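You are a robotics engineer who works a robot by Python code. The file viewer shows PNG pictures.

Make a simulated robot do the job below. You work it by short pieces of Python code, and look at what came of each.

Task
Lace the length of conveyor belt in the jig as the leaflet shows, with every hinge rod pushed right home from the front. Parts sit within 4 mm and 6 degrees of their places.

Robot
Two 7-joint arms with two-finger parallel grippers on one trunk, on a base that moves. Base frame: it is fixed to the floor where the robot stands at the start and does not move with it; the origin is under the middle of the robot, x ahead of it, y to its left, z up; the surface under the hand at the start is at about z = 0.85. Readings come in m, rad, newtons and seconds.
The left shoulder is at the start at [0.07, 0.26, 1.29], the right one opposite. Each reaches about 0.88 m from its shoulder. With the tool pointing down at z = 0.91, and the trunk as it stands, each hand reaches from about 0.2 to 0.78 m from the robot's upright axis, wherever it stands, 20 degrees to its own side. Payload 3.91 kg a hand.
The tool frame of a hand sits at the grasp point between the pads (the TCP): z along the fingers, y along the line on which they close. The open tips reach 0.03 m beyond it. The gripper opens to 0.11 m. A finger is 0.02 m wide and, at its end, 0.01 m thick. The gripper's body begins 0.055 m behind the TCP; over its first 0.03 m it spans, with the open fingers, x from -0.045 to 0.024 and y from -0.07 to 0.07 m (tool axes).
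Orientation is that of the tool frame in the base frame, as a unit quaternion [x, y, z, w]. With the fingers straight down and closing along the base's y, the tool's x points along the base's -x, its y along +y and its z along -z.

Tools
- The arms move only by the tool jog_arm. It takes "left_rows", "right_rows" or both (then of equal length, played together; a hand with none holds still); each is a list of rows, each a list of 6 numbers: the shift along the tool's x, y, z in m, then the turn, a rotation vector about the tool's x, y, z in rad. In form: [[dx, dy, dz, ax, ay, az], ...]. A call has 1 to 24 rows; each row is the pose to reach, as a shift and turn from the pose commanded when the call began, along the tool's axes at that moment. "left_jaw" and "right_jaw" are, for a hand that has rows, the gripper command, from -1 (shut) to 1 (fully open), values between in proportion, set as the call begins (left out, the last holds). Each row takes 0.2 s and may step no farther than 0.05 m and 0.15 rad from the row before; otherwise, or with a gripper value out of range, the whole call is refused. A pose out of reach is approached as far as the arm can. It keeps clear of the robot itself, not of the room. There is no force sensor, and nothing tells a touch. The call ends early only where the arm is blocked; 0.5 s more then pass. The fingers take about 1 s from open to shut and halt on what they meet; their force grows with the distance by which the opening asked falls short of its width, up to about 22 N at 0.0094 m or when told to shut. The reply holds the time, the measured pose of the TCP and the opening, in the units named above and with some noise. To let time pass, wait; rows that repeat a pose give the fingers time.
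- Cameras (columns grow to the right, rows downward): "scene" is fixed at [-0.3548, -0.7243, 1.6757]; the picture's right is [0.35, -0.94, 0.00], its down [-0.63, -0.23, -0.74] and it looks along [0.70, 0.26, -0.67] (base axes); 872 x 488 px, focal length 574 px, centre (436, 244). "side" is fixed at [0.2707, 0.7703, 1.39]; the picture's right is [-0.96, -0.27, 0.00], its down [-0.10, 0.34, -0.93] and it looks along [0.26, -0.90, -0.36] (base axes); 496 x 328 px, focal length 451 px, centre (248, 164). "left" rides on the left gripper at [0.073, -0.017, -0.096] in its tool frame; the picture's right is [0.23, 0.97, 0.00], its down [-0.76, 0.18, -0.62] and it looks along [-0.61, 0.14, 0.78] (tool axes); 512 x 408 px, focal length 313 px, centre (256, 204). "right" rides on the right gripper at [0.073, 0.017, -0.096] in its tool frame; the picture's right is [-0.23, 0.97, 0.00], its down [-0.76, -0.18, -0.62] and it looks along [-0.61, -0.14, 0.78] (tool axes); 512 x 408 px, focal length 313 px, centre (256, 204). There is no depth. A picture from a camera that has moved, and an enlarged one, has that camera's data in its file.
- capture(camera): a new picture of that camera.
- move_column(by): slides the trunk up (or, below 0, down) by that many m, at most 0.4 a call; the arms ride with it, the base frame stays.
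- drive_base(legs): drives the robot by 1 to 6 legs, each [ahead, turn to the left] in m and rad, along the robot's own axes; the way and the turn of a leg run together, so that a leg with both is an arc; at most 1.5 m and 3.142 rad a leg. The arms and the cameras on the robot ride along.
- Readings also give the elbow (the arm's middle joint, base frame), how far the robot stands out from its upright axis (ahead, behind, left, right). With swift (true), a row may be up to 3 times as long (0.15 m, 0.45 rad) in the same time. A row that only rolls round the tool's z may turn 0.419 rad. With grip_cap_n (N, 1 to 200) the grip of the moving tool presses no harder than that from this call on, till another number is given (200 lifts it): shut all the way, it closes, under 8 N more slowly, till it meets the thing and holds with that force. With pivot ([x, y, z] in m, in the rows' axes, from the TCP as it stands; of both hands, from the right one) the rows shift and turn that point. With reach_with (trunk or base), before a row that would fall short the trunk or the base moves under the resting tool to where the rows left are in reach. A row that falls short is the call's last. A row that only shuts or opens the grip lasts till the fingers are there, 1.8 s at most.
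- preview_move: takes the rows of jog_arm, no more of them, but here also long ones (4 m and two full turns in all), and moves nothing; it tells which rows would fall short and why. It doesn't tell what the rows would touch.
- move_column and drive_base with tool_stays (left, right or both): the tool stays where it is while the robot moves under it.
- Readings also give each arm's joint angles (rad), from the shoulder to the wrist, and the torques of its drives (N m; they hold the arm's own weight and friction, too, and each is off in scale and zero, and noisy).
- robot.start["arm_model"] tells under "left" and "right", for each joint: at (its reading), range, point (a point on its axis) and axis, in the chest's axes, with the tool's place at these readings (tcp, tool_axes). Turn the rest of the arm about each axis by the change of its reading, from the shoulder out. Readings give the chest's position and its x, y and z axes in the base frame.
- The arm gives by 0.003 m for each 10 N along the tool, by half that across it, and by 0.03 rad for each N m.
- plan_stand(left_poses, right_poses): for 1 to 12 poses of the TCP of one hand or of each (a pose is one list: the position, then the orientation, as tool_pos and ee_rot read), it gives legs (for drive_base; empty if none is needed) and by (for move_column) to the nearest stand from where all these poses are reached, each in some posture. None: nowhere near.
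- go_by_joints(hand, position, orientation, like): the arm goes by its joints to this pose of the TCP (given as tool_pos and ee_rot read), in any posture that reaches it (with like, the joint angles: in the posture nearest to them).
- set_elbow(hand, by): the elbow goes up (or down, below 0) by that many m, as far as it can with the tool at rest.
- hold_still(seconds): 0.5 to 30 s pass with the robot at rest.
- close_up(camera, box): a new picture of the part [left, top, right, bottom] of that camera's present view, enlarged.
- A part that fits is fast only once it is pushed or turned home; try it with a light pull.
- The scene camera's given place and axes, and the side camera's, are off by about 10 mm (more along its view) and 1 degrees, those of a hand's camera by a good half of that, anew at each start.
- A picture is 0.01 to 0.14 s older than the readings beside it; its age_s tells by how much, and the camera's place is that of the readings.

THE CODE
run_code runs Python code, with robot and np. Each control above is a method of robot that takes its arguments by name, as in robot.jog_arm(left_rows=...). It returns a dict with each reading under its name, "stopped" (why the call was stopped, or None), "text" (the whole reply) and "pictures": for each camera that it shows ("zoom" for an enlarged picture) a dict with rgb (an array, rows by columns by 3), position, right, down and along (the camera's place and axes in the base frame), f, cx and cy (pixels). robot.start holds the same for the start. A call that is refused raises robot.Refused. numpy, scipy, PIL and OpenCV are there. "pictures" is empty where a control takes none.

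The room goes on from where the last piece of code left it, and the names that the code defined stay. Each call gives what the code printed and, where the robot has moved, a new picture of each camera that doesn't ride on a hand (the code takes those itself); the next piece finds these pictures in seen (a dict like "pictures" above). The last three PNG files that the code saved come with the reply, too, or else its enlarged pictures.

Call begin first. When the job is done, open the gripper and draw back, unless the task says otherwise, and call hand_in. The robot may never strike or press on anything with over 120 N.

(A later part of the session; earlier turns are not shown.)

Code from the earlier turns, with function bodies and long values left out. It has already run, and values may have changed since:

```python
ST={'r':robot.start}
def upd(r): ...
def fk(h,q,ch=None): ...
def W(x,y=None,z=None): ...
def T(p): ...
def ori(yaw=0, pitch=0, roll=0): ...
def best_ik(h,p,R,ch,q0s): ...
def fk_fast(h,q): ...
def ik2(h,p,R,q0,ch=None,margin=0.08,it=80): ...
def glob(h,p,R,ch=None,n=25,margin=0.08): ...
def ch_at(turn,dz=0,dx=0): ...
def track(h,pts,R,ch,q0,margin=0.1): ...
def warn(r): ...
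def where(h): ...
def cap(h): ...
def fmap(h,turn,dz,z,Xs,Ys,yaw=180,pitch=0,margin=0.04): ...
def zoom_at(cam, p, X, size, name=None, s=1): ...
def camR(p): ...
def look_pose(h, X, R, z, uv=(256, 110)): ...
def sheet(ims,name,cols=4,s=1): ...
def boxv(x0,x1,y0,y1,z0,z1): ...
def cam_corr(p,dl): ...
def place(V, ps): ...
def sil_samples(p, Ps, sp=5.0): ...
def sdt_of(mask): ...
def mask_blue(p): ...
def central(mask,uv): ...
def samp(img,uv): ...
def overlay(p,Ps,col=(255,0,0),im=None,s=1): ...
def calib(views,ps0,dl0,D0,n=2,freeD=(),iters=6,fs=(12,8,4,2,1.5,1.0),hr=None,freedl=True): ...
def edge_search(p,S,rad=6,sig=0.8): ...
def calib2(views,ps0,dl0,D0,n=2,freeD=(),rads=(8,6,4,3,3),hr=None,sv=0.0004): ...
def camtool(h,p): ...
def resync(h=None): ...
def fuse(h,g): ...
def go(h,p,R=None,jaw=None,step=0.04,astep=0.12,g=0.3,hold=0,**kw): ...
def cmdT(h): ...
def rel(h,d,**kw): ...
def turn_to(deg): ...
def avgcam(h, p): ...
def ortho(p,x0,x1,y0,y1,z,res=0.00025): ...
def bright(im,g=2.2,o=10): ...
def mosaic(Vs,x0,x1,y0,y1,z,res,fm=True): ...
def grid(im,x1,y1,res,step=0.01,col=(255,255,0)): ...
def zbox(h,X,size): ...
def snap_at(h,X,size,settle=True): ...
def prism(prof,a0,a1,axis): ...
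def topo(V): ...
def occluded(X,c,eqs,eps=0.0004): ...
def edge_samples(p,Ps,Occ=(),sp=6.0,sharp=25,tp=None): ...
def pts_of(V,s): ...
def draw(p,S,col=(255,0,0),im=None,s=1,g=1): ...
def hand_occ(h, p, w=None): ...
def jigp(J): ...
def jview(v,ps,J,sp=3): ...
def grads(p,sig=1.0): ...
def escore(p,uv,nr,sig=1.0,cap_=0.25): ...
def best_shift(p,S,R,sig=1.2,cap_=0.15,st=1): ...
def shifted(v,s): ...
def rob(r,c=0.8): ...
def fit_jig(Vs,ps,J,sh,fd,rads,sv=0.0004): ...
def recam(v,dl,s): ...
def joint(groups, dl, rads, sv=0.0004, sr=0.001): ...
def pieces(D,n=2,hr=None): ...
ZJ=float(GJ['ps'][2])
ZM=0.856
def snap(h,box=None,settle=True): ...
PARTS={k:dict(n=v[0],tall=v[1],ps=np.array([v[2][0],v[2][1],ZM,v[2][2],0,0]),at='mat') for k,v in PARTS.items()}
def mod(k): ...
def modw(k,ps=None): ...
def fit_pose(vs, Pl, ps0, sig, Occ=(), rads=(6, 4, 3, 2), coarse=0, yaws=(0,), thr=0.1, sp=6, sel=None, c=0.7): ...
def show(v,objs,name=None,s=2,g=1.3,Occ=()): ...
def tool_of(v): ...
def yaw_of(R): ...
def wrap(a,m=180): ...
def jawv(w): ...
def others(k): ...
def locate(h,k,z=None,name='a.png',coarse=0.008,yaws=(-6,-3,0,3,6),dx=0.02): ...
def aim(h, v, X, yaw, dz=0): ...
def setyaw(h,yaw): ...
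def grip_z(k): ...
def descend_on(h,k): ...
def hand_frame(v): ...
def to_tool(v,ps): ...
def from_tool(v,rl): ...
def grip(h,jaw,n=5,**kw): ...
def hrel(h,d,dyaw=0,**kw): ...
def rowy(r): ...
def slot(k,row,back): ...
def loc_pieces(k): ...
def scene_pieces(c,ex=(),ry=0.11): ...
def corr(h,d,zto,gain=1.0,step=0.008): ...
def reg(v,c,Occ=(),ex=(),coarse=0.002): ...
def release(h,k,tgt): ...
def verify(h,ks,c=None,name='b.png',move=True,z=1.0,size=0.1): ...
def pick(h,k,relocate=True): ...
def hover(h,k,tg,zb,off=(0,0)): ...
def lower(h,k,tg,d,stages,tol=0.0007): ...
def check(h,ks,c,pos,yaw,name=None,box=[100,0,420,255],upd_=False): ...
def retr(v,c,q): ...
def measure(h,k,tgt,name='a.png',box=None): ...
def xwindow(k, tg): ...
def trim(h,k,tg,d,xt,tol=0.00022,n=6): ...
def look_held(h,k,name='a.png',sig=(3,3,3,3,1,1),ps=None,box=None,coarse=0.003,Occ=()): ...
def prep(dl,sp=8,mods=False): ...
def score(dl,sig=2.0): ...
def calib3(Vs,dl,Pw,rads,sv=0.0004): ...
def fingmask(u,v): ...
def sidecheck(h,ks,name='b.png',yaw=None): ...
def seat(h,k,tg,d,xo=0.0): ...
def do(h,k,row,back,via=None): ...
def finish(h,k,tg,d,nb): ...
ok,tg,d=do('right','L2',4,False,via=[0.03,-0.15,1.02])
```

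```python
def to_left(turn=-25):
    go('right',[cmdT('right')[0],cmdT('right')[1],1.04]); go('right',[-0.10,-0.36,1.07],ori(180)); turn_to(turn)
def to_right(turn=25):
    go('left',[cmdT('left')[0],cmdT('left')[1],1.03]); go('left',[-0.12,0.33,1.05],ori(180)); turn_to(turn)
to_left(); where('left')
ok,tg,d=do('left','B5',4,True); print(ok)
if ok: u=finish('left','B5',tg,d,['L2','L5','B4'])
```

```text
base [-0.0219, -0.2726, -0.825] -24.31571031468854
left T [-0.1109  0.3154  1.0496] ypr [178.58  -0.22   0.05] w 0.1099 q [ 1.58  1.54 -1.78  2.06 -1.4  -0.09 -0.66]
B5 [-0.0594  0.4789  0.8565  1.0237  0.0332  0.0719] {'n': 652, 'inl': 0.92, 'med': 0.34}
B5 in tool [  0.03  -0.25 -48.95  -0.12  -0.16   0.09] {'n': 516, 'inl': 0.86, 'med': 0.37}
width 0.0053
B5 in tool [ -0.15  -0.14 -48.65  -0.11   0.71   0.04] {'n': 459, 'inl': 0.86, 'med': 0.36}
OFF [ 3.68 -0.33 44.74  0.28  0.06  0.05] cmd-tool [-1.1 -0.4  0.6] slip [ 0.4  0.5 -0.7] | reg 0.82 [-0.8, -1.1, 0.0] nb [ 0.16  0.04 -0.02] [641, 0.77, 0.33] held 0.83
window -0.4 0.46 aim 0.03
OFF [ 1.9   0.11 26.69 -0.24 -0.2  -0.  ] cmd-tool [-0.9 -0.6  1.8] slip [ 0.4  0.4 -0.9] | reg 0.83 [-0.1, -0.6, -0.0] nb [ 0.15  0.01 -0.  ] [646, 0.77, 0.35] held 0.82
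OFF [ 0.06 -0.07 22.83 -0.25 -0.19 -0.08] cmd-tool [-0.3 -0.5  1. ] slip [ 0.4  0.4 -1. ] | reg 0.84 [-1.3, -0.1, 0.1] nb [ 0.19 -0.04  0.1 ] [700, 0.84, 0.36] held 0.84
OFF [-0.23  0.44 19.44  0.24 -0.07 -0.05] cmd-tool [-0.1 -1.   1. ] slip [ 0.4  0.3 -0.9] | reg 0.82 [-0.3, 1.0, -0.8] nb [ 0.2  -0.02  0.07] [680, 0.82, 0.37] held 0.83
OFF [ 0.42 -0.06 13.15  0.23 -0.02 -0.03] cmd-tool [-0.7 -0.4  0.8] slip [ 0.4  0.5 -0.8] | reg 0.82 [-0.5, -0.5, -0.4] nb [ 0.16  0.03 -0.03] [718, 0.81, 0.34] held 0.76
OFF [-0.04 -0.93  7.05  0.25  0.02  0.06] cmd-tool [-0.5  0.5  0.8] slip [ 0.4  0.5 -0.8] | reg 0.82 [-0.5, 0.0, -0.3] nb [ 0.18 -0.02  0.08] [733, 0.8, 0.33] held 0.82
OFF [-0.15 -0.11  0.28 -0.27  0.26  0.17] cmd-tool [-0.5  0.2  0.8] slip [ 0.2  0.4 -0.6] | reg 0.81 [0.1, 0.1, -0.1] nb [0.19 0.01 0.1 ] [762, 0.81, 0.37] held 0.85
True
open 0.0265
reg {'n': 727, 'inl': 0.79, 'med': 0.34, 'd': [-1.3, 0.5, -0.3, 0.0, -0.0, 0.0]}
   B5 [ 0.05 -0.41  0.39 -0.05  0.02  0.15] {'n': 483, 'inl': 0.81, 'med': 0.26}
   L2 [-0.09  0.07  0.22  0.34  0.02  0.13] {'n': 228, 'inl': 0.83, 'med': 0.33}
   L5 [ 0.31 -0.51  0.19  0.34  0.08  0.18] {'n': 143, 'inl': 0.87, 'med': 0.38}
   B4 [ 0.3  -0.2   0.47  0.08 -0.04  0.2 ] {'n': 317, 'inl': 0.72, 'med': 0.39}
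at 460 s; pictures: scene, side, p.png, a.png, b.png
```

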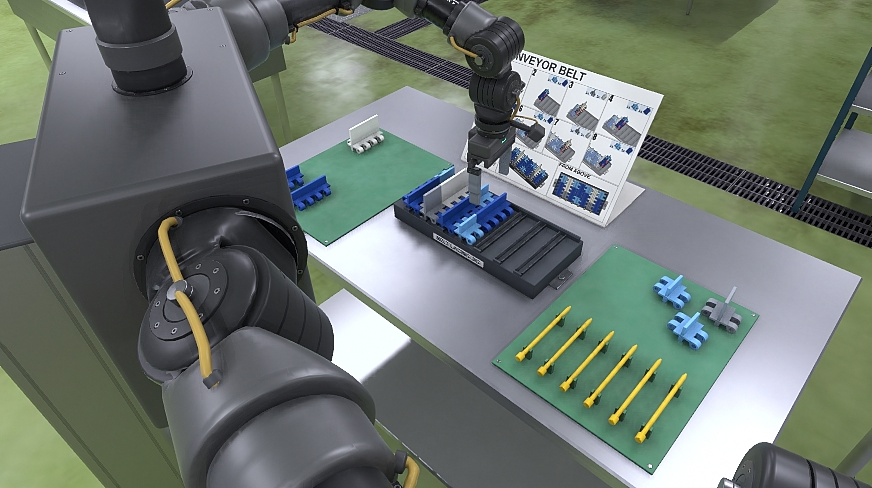

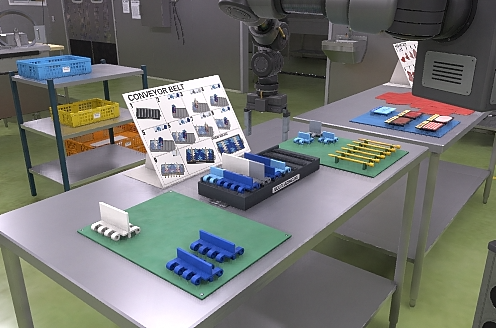

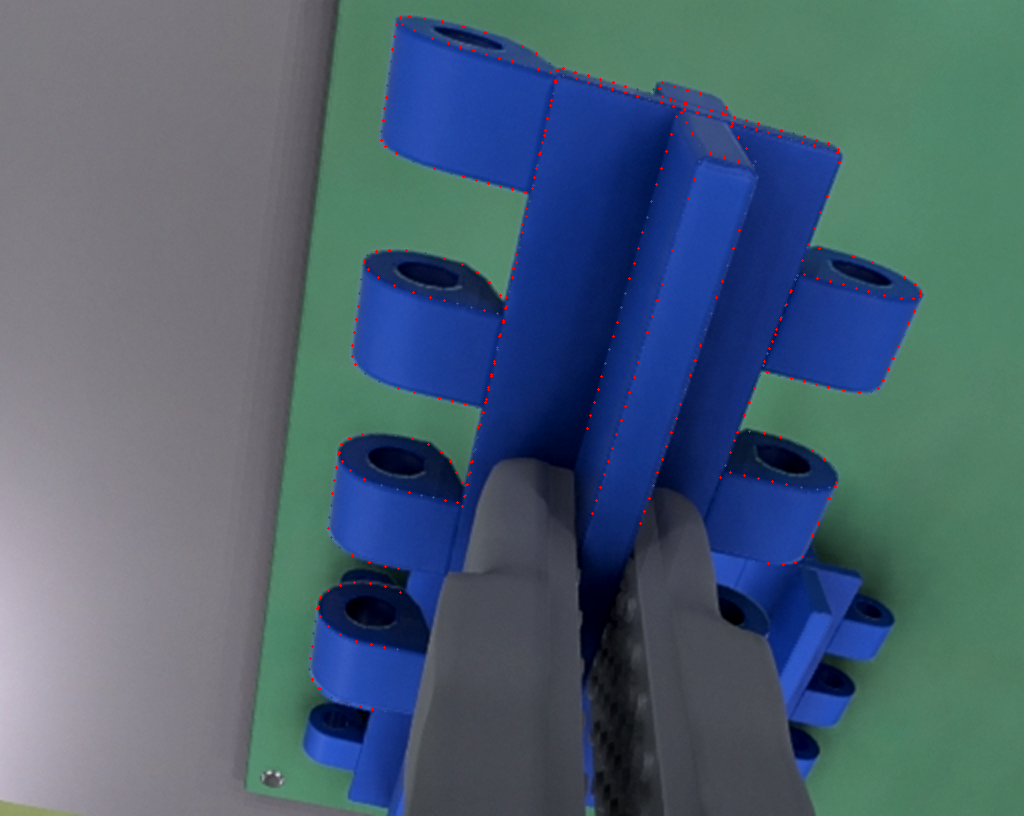

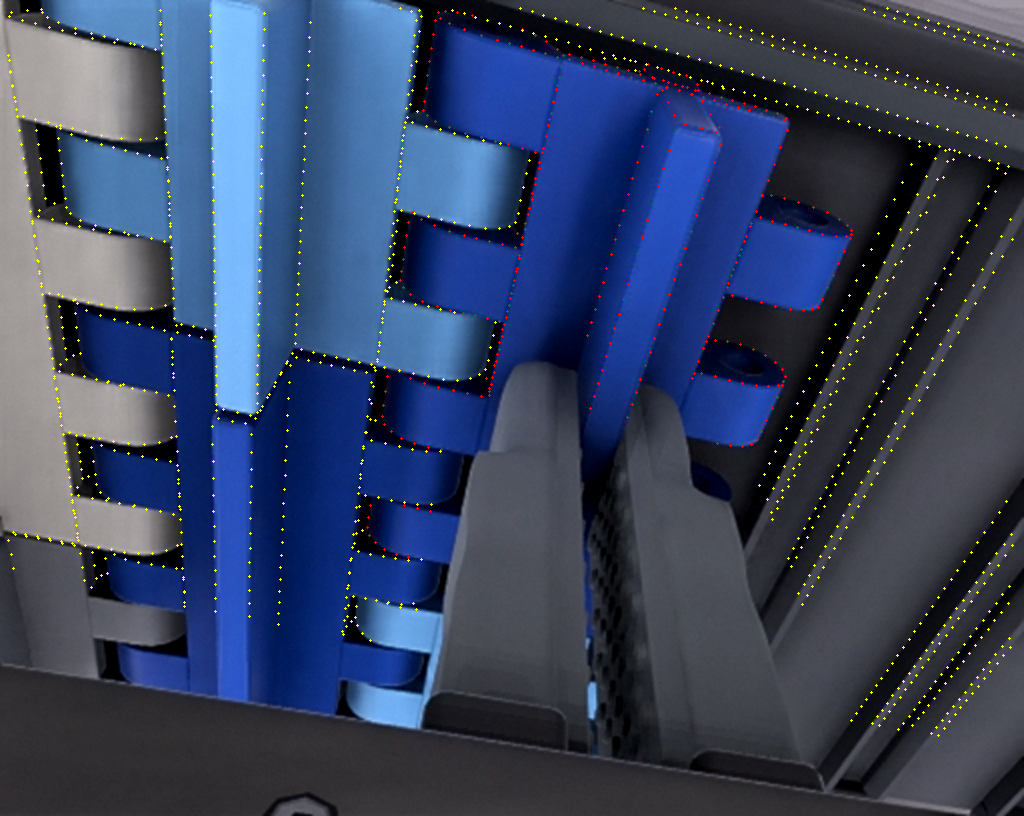

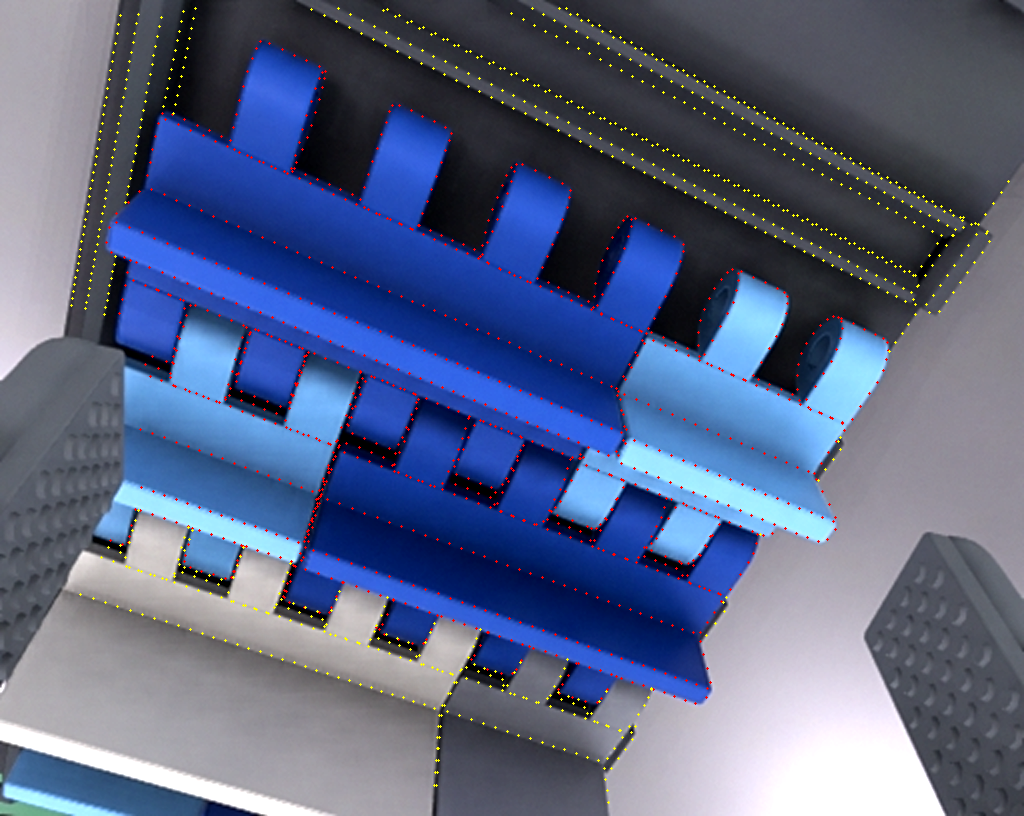

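```python
ok,tg,d=do('left','B2',5,False,via=[-0.05,0.25,1.02]); print(ok)
if ok: u=finish('left','B2',tg,d,['B5','L2'])
```

```text
B2 [-0.168   0.3963  0.8563 -0.0687  0.0112  0.0261] {'n': 647, 'inl': 0.92, 'med': 0.34}
B2 in tool [ -0.89  -0.53 -48.54  -0.07  -0.5   -0.13] {'n': 492, 'inl': 0.85, 'med': 0.37}
width 0.0054
B2 in tool [ -0.03  -0.12 -48.66  -0.08   0.15   0.09] {'n': 458, 'inl': 0.87, 'med': 0.36}
OFF [ 0.88 -0.68 45.66 -0.28 -0.39 -0.21] cmd-tool [-0.2 -0.  -0.1] slip [ 0.3  0.5 -0.6] | reg 0.86 [0.2, 0.1, -0.7] nb [-0.01  0.01  0.01] [538, 0.84, 0.26] held 0.82
window -0.81 0.77 aim 0.0
OFF [-0.86 -0.47 28.05  0.19 -0.54 -0.16] cmd-tool [ 0.8  0.4 -0.2] slip [ 0.4  0.5 -0.8] | reg 0.85 [-0.2, -0.6, 0.2] nb [-0.03 -0.01 -0.03] [615, 0.82, 0.28] held 0.85
OFF [-0.03  0.   22.88  0.15 -0.51 -0.16] cmd-tool [ 0.7  0.3 -1.1] slip [ 0.4  0.5 -0.7] | reg 0.83 [-0.1, -0.8, 0.6] nb [-0.03 -0.   -0.06] [651, 0.8, 0.31] held 0.85
OFF [ 0.41 -0.23 18.66 -0.31 -0.59 -0.14] cmd-tool [ 0.3  0.5 -0.3] slip [ 0.3  0.4 -0.8] | reg 0.81 [-0.1, -0.2, 0.8] nb [-0.06  0.03 -0.14] [728, 0.83, 0.31] held 0.87
OFF [-0.37  0.48 18.15  0.17 -0.53 -0.13] cmd-tool [ 0.7 -0.  -0.3] slip [ 0.3  0.4 -0.8] | reg 0.84 [-0.4, -0.7, 0.1] nb [-0.08  0.03 -0.15] [668, 0.86, 0.31] held 0.86
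OFF [ 0.24  0.38 17.76  0.18 -0.52 -0.13] cmd-tool [ 0.4 -0.3 -0.4] slip [ 0.3  0.4 -0.8] | reg 0.84 [-0.7, -0.6, -0.3] nb [-0.11  0.05 -0.22] [691, 0.86, 0.32] held 0.85
OFF [ 0.53  0.63 12.45  0.17 -0.43 -0.21] cmd-tool [ 0.  -0.5  0. ] slip [ 0.3  0.5 -0.7] | reg 0.83 [-0.5, 0.3, 0.6] nb [-0.09  0.04 -0.17] [746, 0.82, 0.3] held 0.81
OFF [ 0.54  0.25  7.17 -0.35 -0.45 -0.16] cmd-tool [-0.3 -0.6 -0.2] slip [ 0.3  0.4 -0.7] | reg 0.81 [0.0, 0.2, -0.2] nb [-0.09  0.04 -0.17] [806, 0.84, 0.28] held 0.85
OFF [-0.59  0.27  0.64  0.07 -0.24 -0.04] cmd-tool [ 0.3 -0.6 -0.4] slip [ 0.3  0.5 -0.6] | reg 0.81 [-0.7, 0.1, -0.4] nb [-0.05  0.02 -0.08] [863, 0.83, 0.34] held 0.9
True
OFF [ 0.24 -0.25  0.42  0.   -0.19  0.07] cmd-tool [-0.  -0.  -0.3] slip [ 0.3  0.6 -0.5] | reg 0.79 [-0.3, -0.1, 0.1] nb [-0.07  0.04 -0.13] [876, 0.82, 0.31] held 0.88
open 0.0262
reg {'n': 991, 'inl': 0.85, 'med': 0.33, 'd': [-0.5, 0.8, 0.2, 0.0, -0.0, 0.0]}
   B2 [ 0.38 -0.4   0.24 -0.06 -0.07  0.18] {'n': 490, 'inl': 0.84, 'med': 0.31}
   B5 [-0.17 -0.38  0.19  0.11  0.13  0.28] {'n': 310, 'inl': 0.79, 'med': 0.34}
   L2 [-0.2   0.02  0.16  0.43 -0.07  0.11] {'n': 147, 'inl': 0.92, 'med': 0.22}
at 494 s; pictures: scene, side, p.png, a.png, b.png
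```

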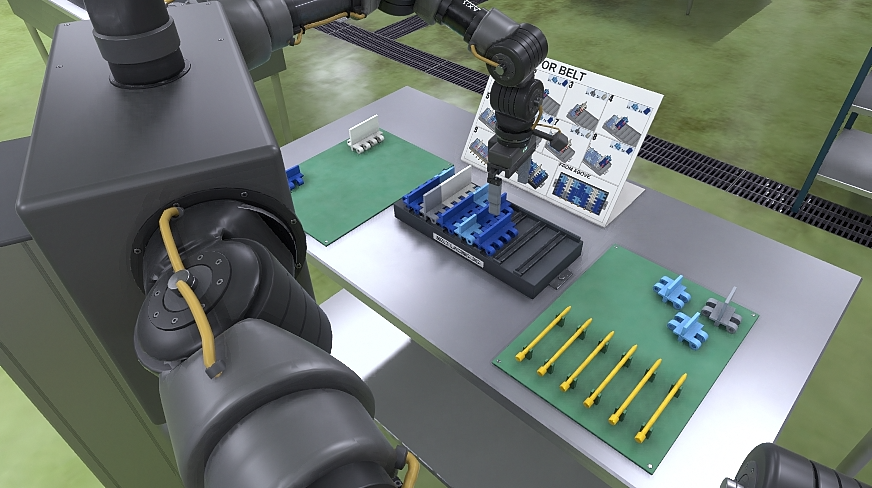

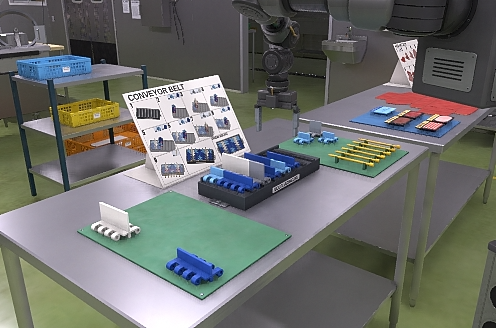

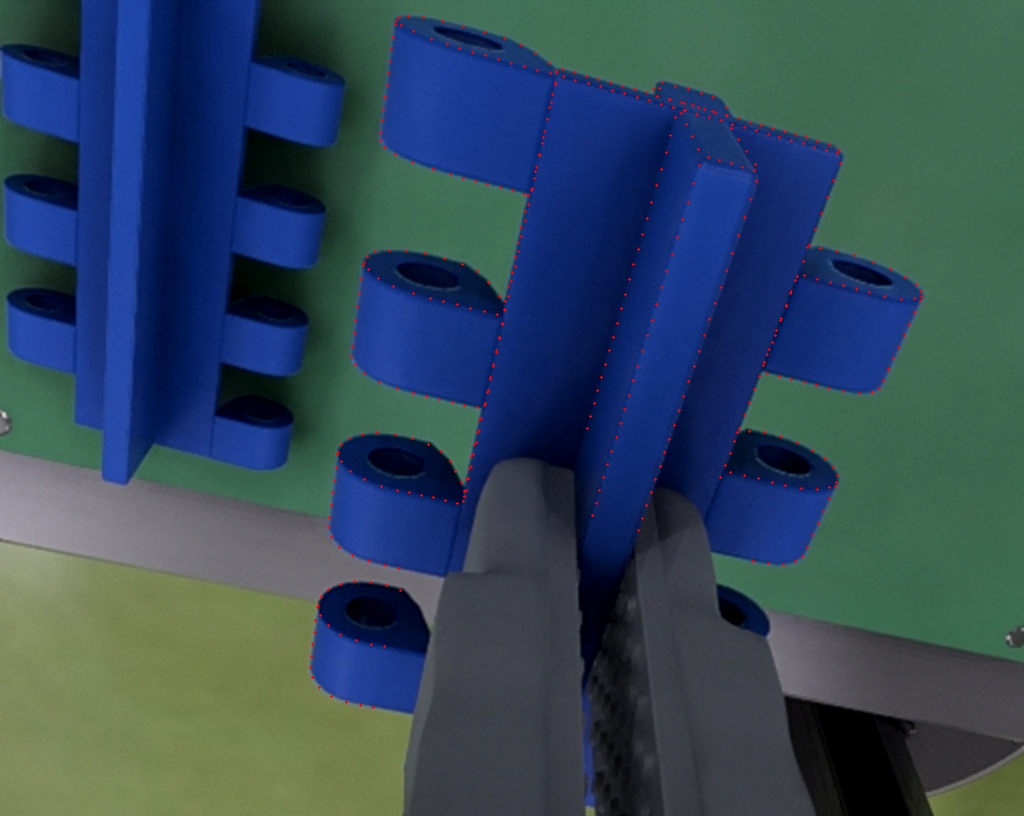

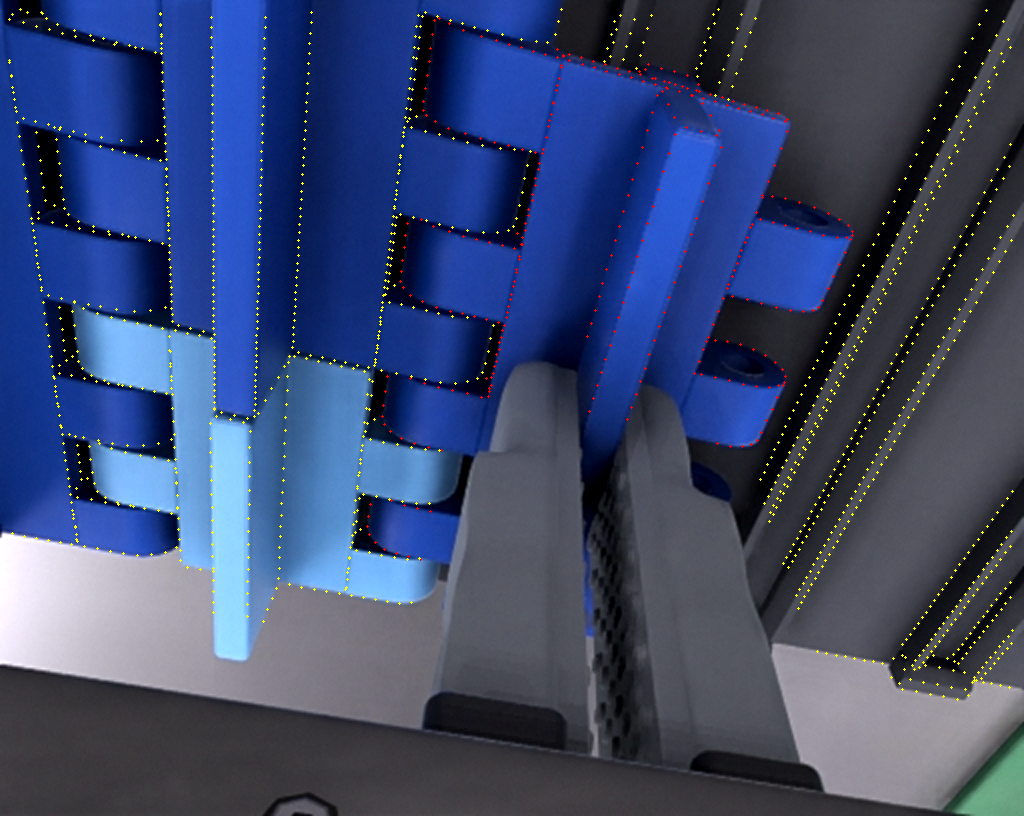

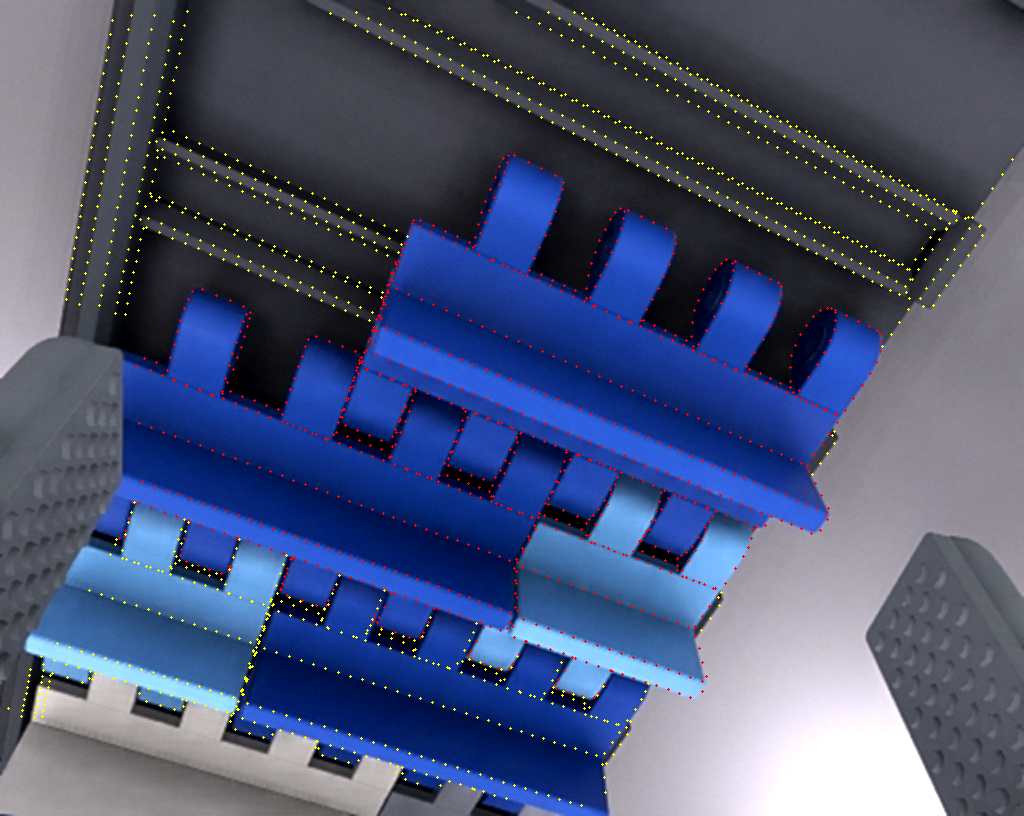

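```python
to_right(); where('right')
ok,tg,d=do('right','L4',5,True); print(ok)
if ok: u=finish('right','L4',tg,d,['B2','B5'])
```

```text
base [-0.0214, -0.2683, 0.047] 25.64620942071924
right T [-0.0962 -0.3541  1.0705] ypr [-179.19    0.18   -0.27] w 0.1099 q [ 1.92  1.43 -2.12  2.12 -1.37 -0.06 -0.46]
L4 [ 0.0303 -0.4537  0.8557 -3.8009  0.0086 -0.0767] {'n': 479, 'inl': 0.89, 'med': 0.43}
L4 in tool [ -0.29   0.53 -48.38  -0.09   0.04  -0.21] {'n': 256, 'inl': 0.86, 'med': 0.38}
width 0.0053
L4 in tool [  0.3    0.51 -48.87  -0.11   0.3    0.01] {'n': 251, 'inl': 0.89, 'med': 0.34}
OFF [ 2.33 -1.04 44.83 -0.   -0.28 -0.07] cmd-tool [0.6 0.8 0.1] slip [ 0.2  0.3 -0.5] | reg 0.79 [0.0, 1.0, -0.0] nb [ 0.3  -0.   -0.05] [373, 0.82, 0.26] held 0.91
window -0.32 0.69 aim 0.18
OFF [ 2.3  -0.11 29.05 -0.04 -0.06 -0.03] cmd-tool [ 0.1  0.7 -1. ] slip [ 0.2  0.3 -0.3] | reg 0.79 [-0.6, 0.2, -0.4] nb [ 0.34 -0.04 -0.03] [358, 0.89, 0.28] held 0.95
OFF [ 0.65  0.06 21.75 -0.03 -0.11 -0.03] cmd-tool [ 0.4  0.6 -0.7] slip [ 0.2  0.3 -0.3] | reg 0.76 [-0.1, -0.4, -0.5] nb [ 0.36 -0.03 -0.02] [365, 0.79, 0.32] held 0.94
OFF [ 0.7   0.27 20.55 -0.04 -0.08 -0.04] cmd-tool [ 0.   0.4 -1.8] slip [ 0.2  0.3 -0.3] | reg 0.77 [-0.5, -0.1, -1.1] nb [ 0.36 -0.03 -0.03] [363, 0.8, 0.36] held 0.92
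OFF [ 0.02  0.98 18.86 -0.02 -0.2  -0.02] cmd-tool [ 0.4 -0.5 -1.1] slip [ 0.2  0.3 -0.4] | reg 0.77 [0.0, 1.0, -0.6] nb [ 0.37 -0.03 -0.01] [364, 0.79, 0.29] held 0.93
OFF [ 0.   -0.25 18.47 -0.03 -0.07 -0.05] cmd-tool [ 0.5  0.  -1.3] slip [ 0.2  0.3 -0.3] | reg 0.77 [-0.6, 0.2, -0.0] nb [ 0.4  -0.02  0.03] [366, 0.78, 0.34] held 0.93
OFF [-0.49 -0.53 12.62 -0.02  0.03 -0.02] cmd-tool [ 1.   0.3 -1. ] slip [ 0.2  0.3 -0.2] | reg 0.78 [-1.0, 0.1, -0.4] nb [ 0.39 -0.08  0.03] [381, 0.9, 0.31] held 0.94
OFF [-0.11 -0.12  6.57 -0.01  0.06 -0.07] cmd-tool [ 1.   0.2 -0.6] slip [ 0.1  0.3 -0.2] | reg 0.77 [-0.0, 0.1, -0.2] nb [ 0.42 -0.03  0.05] [339, 0.87, 0.28] held 0.96
OFF [ 0.62  0.37  0.32  0.02  0.1  -0.05] cmd-tool [ 0.4 -0.1 -0.6] slip [ 0.   0.2 -0.1] | reg 0.73 [-0.5, -0.8, -0.3] nb [ 0.38 -0.02  0.03] [359, 0.86, 0.34] held 0.93
True
open 0.0258
reg {'n': 1030, 'inl': 0.86, 'med': 0.21, 'd': [-0.2, -0.7, -0.7, -0.0, 0.0, -0.0]}
   L4 [ 0.85  0.33  0.06  0.12 -0.04  0.2 ] {'n': 226, 'inl': 0.91, 'med': 0.25}
   B2 [ 0.1  -0.28  0.03 -0.01  0.01  0.21] {'n': 452, 'inl': 0.87, 'med': 0.24}
   B5 [-0.33 -0.44  0.29  0.04 -0.    0.19] {'n': 268, 'inl': 0.85, 'med': 0.35}
at 531 s; pictures: scene, side, p.png, a.png, b.png
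```

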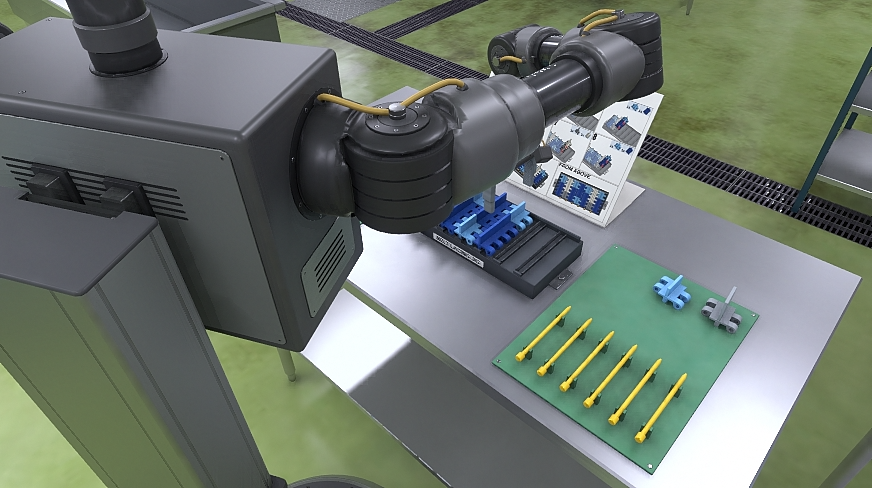

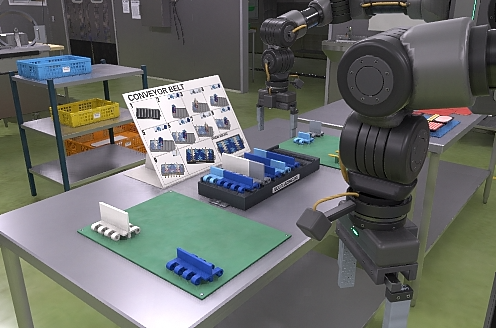

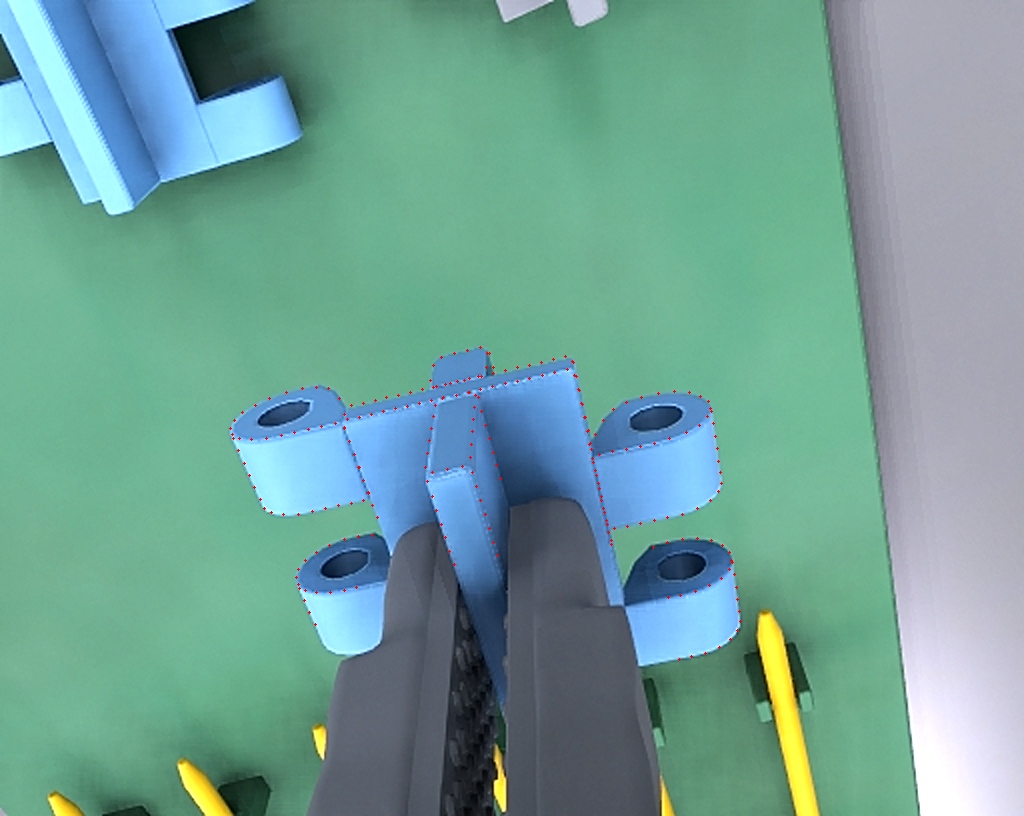

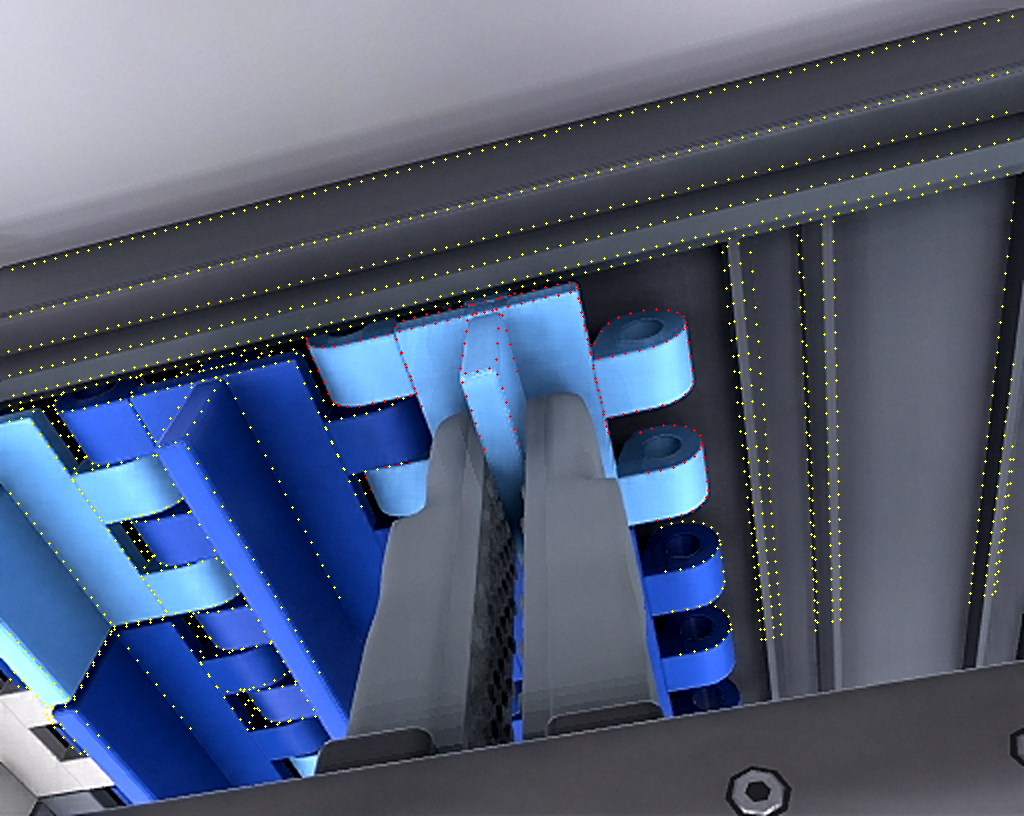

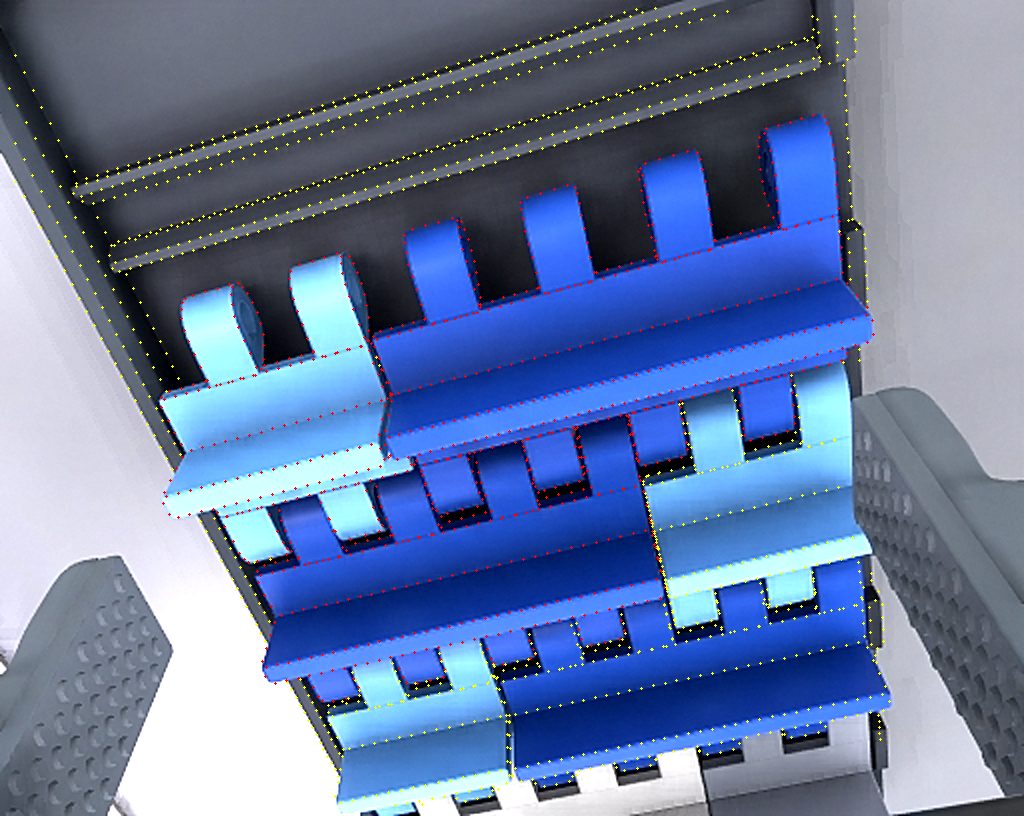

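```python
def reach(h,pts,yaw=180,pitch=0):
    q=np.array(ST['r'][h+'_joint angles']); o=[]
    for p_ in pts:
        q,e,el=ik2(h,W(p_),ori(yaw,pitch),q,margin=0.06); o.append((round(float(e),4),round(float(q[3]),2)))
    return o
print(ST['r']['chest position'],reach('right',[[0.127,-0.483,0.99],[0.107,-0.483,0.917]]))
upd(robot.move_column(by=1.33-ST['r']['chest position'][2])) if False else None
go('right',[0.03,-0.2,1.08],ori(180))
dz=1.33-ST['r']['chest position'][2]
r=upd(robot.move_column(by=dz)); upd(robot.hold_still(seconds=0.5)); resync(); where('right'); where('left')
o=reach('right',[[0.127,-0.483,0.99],[0.107,-0.483,0.917]]); print(o)
if max(x[0] for x in o)<1e-3:
    ok,tg,d=do('right','G2',6,False); print(ok)
    if ok: u=finish('right','G2',tg,d,['L4','B2'])
```

```text
[-0.0243, -0.2701, 1.369] [(0.0001, 0.63), (0.0001, 0.61)]
right T [ 0.031  -0.2002  1.0418] ypr [180.   0.   0.] w 0.1097 q [ 1.85  0.86 -2.15  1.64 -1.2   0.15 -0.37]
left T [-0.5904  0.5841  1.0132] ypr [-129.75    0.03   -0.11] w 0.1103 q [ 1.7   1.59 -1.91  2.07 -1.39 -0.1  -0.67]
[(0.0001, 0.65), (0.0001, 0.7)]
G2 [ 0.1076 -0.4846  0.8561  3.9813 -0.0006 -0.1073] {'n': 514, 'inl': 0.85, 'med': 0.39}
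G2 in tool [ -0.5    0.79 -61.42   0.21   0.29   0.  ] {'n': 306, 'inl': 0.91, 'med': 0.37}
width 0.0057
G2 in tool [ -0.02   0.39 -61.08  -0.     0.39  -0.1 ] {'n': 281, 'inl': 0.91, 'med': 0.34}
OFF [ 0.99 -0.58 46.11  0.15  0.29 -0.06] cmd-tool [-1. -0. -1.] slip [ 0.  0. -0.] | reg 0.81 [-0.4, -0.5, 0.1] nb [-0.01 -0.04  0.01] [595, 0.8, 0.22] held 0.9
window -0.76 0.97 aim 0.0
OFF [ 0.34  0.38 27.63  0.13  0.2  -0.07] cmd-tool [-1.  -0.5 -0.6] slip [ 0.1  0.  -0.1] | reg 0.82 [-0.6, -0.0, -0.0] nb [ 0.   -0.04  0.01] [634, 0.85, 0.27] held 0.91
OFF [-0.36 -0.24 22.32 -0.36  0.18 -0.08] cmd-tool [-0.6 -0.2 -0.9] slip [ 0.1  0.1 -0.1] | reg 0.82 [-0.0, 0.6, 0.2] nb [ 0.02 -0.08  0.07] [656, 0.84, 0.29] held 0.89
OFF [-0.13  0.05 19.34  0.13  0.16 -0.06] cmd-tool [-0.6 -0.3 -0.7] slip [ 0.1  0.  -0.2] | reg 0.83 [-0.3, 0.4, -0.2] nb [ 0.01 -0.07  0.03] [653, 0.87, 0.29] held 0.92
OFF [-0.02  0.28 13.04  0.18  0.28 -0.05] cmd-tool [-0.8 -0.5 -1. ] slip [ 0.   0.  -0.1] | reg 0.83 [-0.4, 0.5, -0.2] nb [-0.01 -0.03 -0.05] [671, 0.86, 0.34] held 0.9
OFF [-0.43 -0.11  6.07  0.16  0.33 -0.04] cmd-tool [-0.4 -0.3 -0. ] slip [ 0.  0. -0.] | reg 0.8 [-0.3, -0.7, 0.0] nb [-0.   -0.04 -0.01] [728, 0.76, 0.38] held 0.92
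OFF [ 0.36 -0.35  1.13 -0.35  0.24  0.03] cmd-tool [-0.8  0.  -0.8] slip [-0.  0. -0.] | reg 0.84 [-0.0, 0.3, -0.4] nb [-0.03 -0.02 -0.05] [726, 0.86, 0.38] held 0.92
True
OFF [-0.12  0.13  0.61 -0.37  0.34 -0.04] cmd-tool [-0.7 -0.5 -0.9] slip [-0.  0. -0.] | reg 0.83 [-0.5, -0.6, -0.5] nb [-0.01 -0.02 -0.05] [729, 0.88, 0.36] held 0.92
open 0.0261
reg {'n': 1153, 'inl': 0.86, 'med': 0.16, 'd': [0.4, -0.9, 0.0, 0.1, 0.0, -0.0]}
   G2 [-0.    0.18  0.17 -0.44  0.42  0.14] {'n': 235, 'inl': 0.86, 'med': 0.27}
   L4 [0.81 0.32 0.07 0.16 0.01 0.19] {'n': 171, 'inl': 0.93, 'med': 0.22}
   B2 [ 0.06 -0.33  0.14  0.05  0.1   0.28] {'n': 265, 'inl': 0.87, 'med': 0.24}
at 566 s; pictures: scene, side, p.png, a.png, b.png
```

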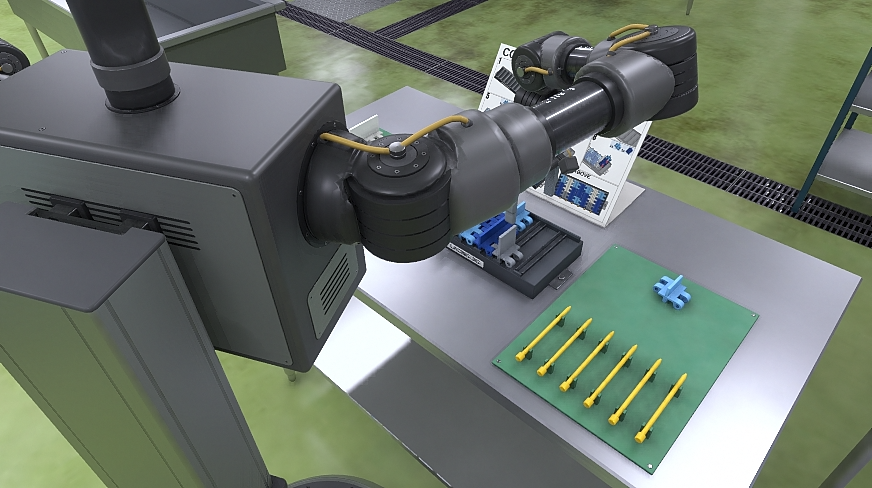

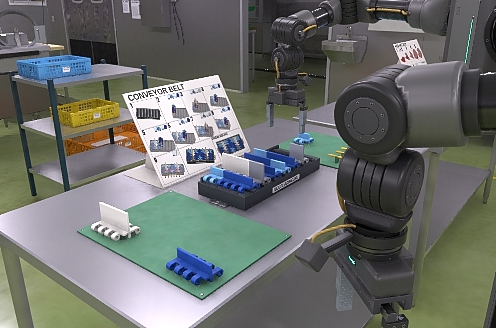

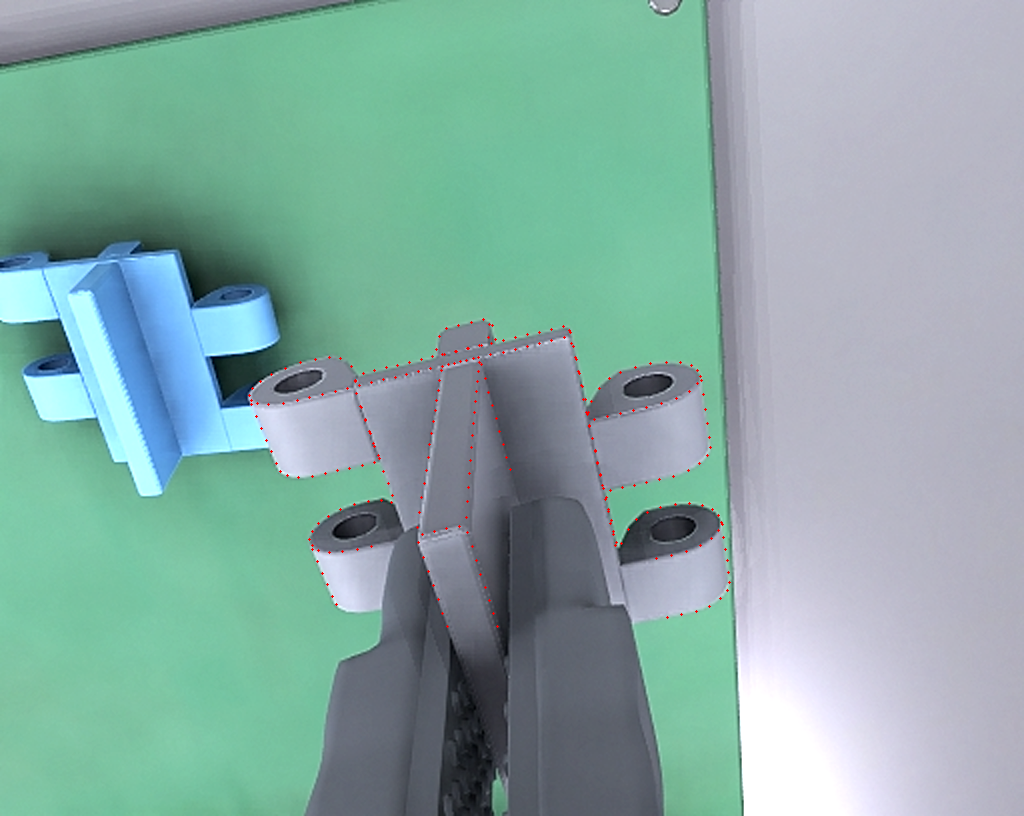

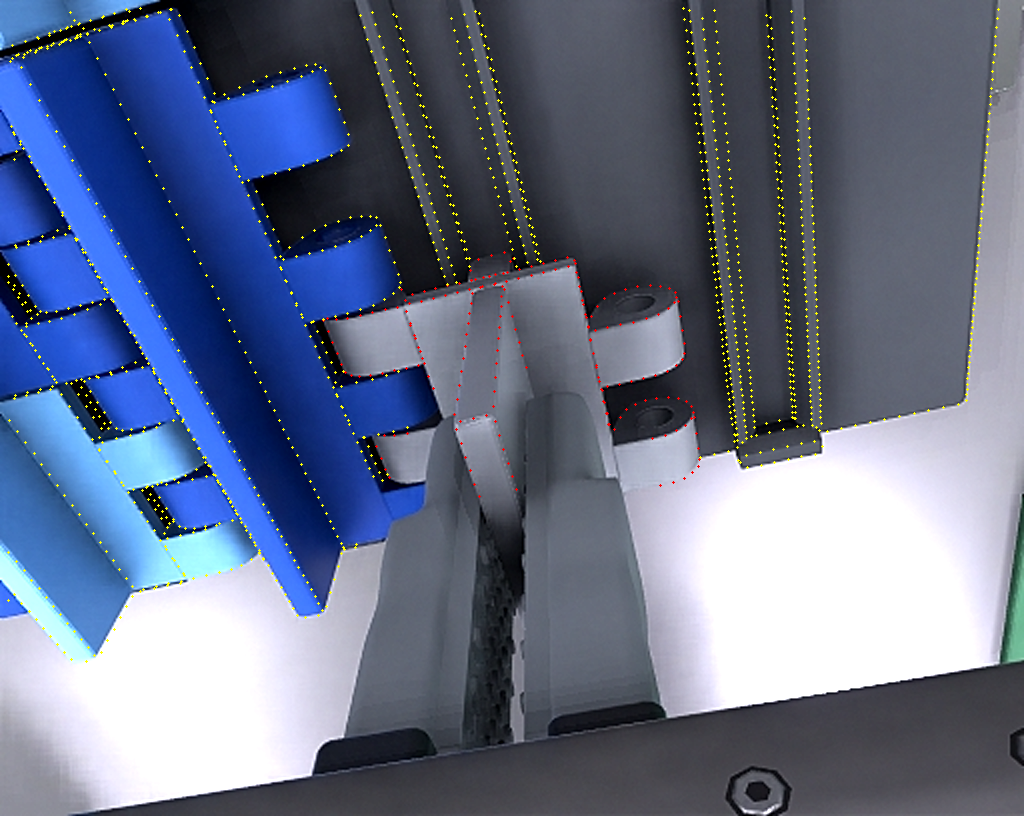

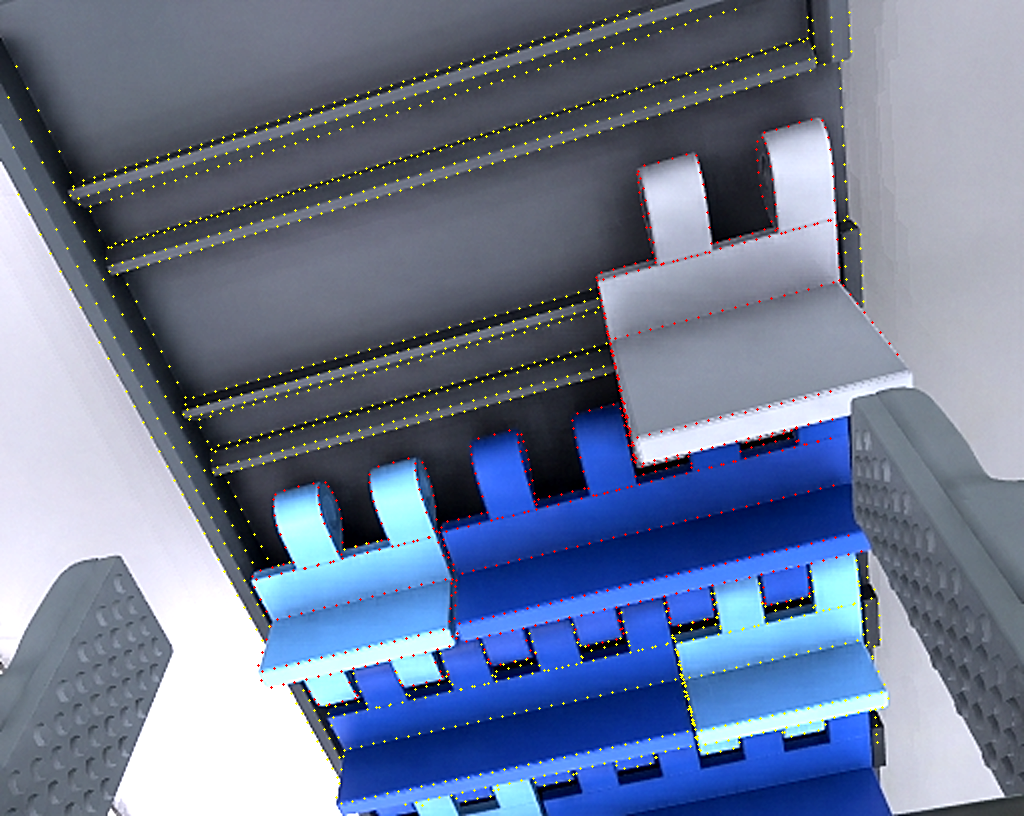

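```python
go('left',cmdT('left')+[0,0,0.03]); to_left(-27); where('left')
o=reach('left',[[0.105,0.478,0.99],[0.085,0.478,0.917],[0.085,0.478,1.032],[0.055,0.19,1.032],[0.028,-0.1016,1.032],[0.0254,-0.1016,0.951],[0,-0.164,1.018],[-0.0254,-0.1524,0.939],[-0.183,0.482,1.02],[-0.183,0.482,0.905]]); print(o)
if max(x[0] for x in o[:6])<1e-3:
    ok,tg,d=do('left','W2',6,True); print(ok)
    if ok: u=finish('left','W2',tg,d,['G2','L4','B2'])
```

```text
base [-0.0237, -0.2719, -0.855] -26.03458370008101
left T [-0.1095  0.3165  1.0443] ypr [178.47   0.     0.  ] w 0.1103 q [-0.04  1.78 -0.3   2.12 -1.17  0.01 -0.62]
[(0.0353, 1.02), (0.0685, 1.15), (0.0002, 0.95), (0.0, 1.6), (0.1105, 1.81), (0.152, 1.86), (0.1544, 1.89), (0.1902, 2.06), (0.0695, 1.75), (0.0, 1.68)]
at 578 s; pictures: scene, side
```

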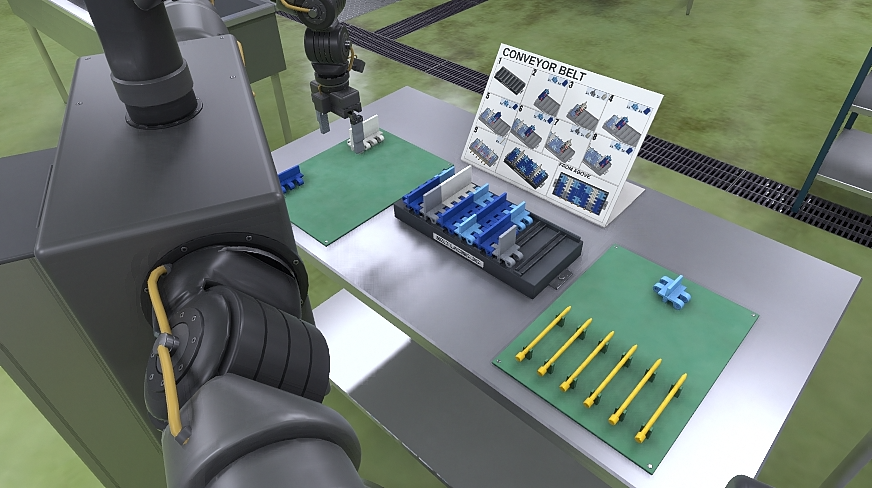

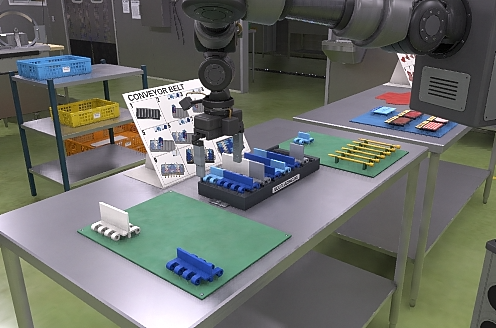

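```python
def repost(h,pos,like,R=None):
    R=R or ori(180); q,e,el=ik2(h,W(pos),R,np.array(like,float),margin=0.08); print('ik',q,e)
    r=upd(robot.go_by_joints(hand=h,position=list(W(pos)),orientation=list(R.as_quat()),like=list(q))); warn(r)
    upd(robot.hold_still(seconds=0.5)); resync(); where(h)
go('left',[-0.10,0.30,1.09],ori(180)); where('left')
repost('left',[-0.03,0.25,1.07],[2.0,1.2,-2.2,1.8,-1.3,0.1,-0.5])
o=reach('left',[[0.105,0.478,0.99],[0.085,0.478,0.917],[0.085,0.478,1.032],[0.055,0.19,1.032],[0.028,-0.1016,1.032],[0.0254,-0.1016,0.951],[0,-0.164,1.018],[-0.0254,-0.1524,0.939],[-0.183,0.482,1.02],[-0.183,0.482,0.905]]); print(o)
```

```text
left T [-0.1009  0.2997  1.089 ] ypr [179.52   0.     0.  ] w 0.1103 q [-0.13  1.88 -0.14  2.15 -1.17  0.11 -0.52]
ik [ 2.0604  1.2872 -2.2104  1.8935 -1.3718  0.0721 -0.5447] 1.9293552648837537e-05
left T [-0.0299  0.2514  1.0703] ypr [-179.89   -0.07    0.25] w 0.1103 q [ 1.93  1.31 -2.04  1.88 -1.43  0.05 -0.56]
[(0.0001, 0.32), (0.0001, 0.34), (0.0001, 0.48), (0.0, 1.47), (0.0002, 1.24), (0.0, 1.15), (0.0, 1.16), (0.0, 1.22), (0.0001, 1.89), (0.0001, 1.73)]
at 584 s; pictures: scene, side
```

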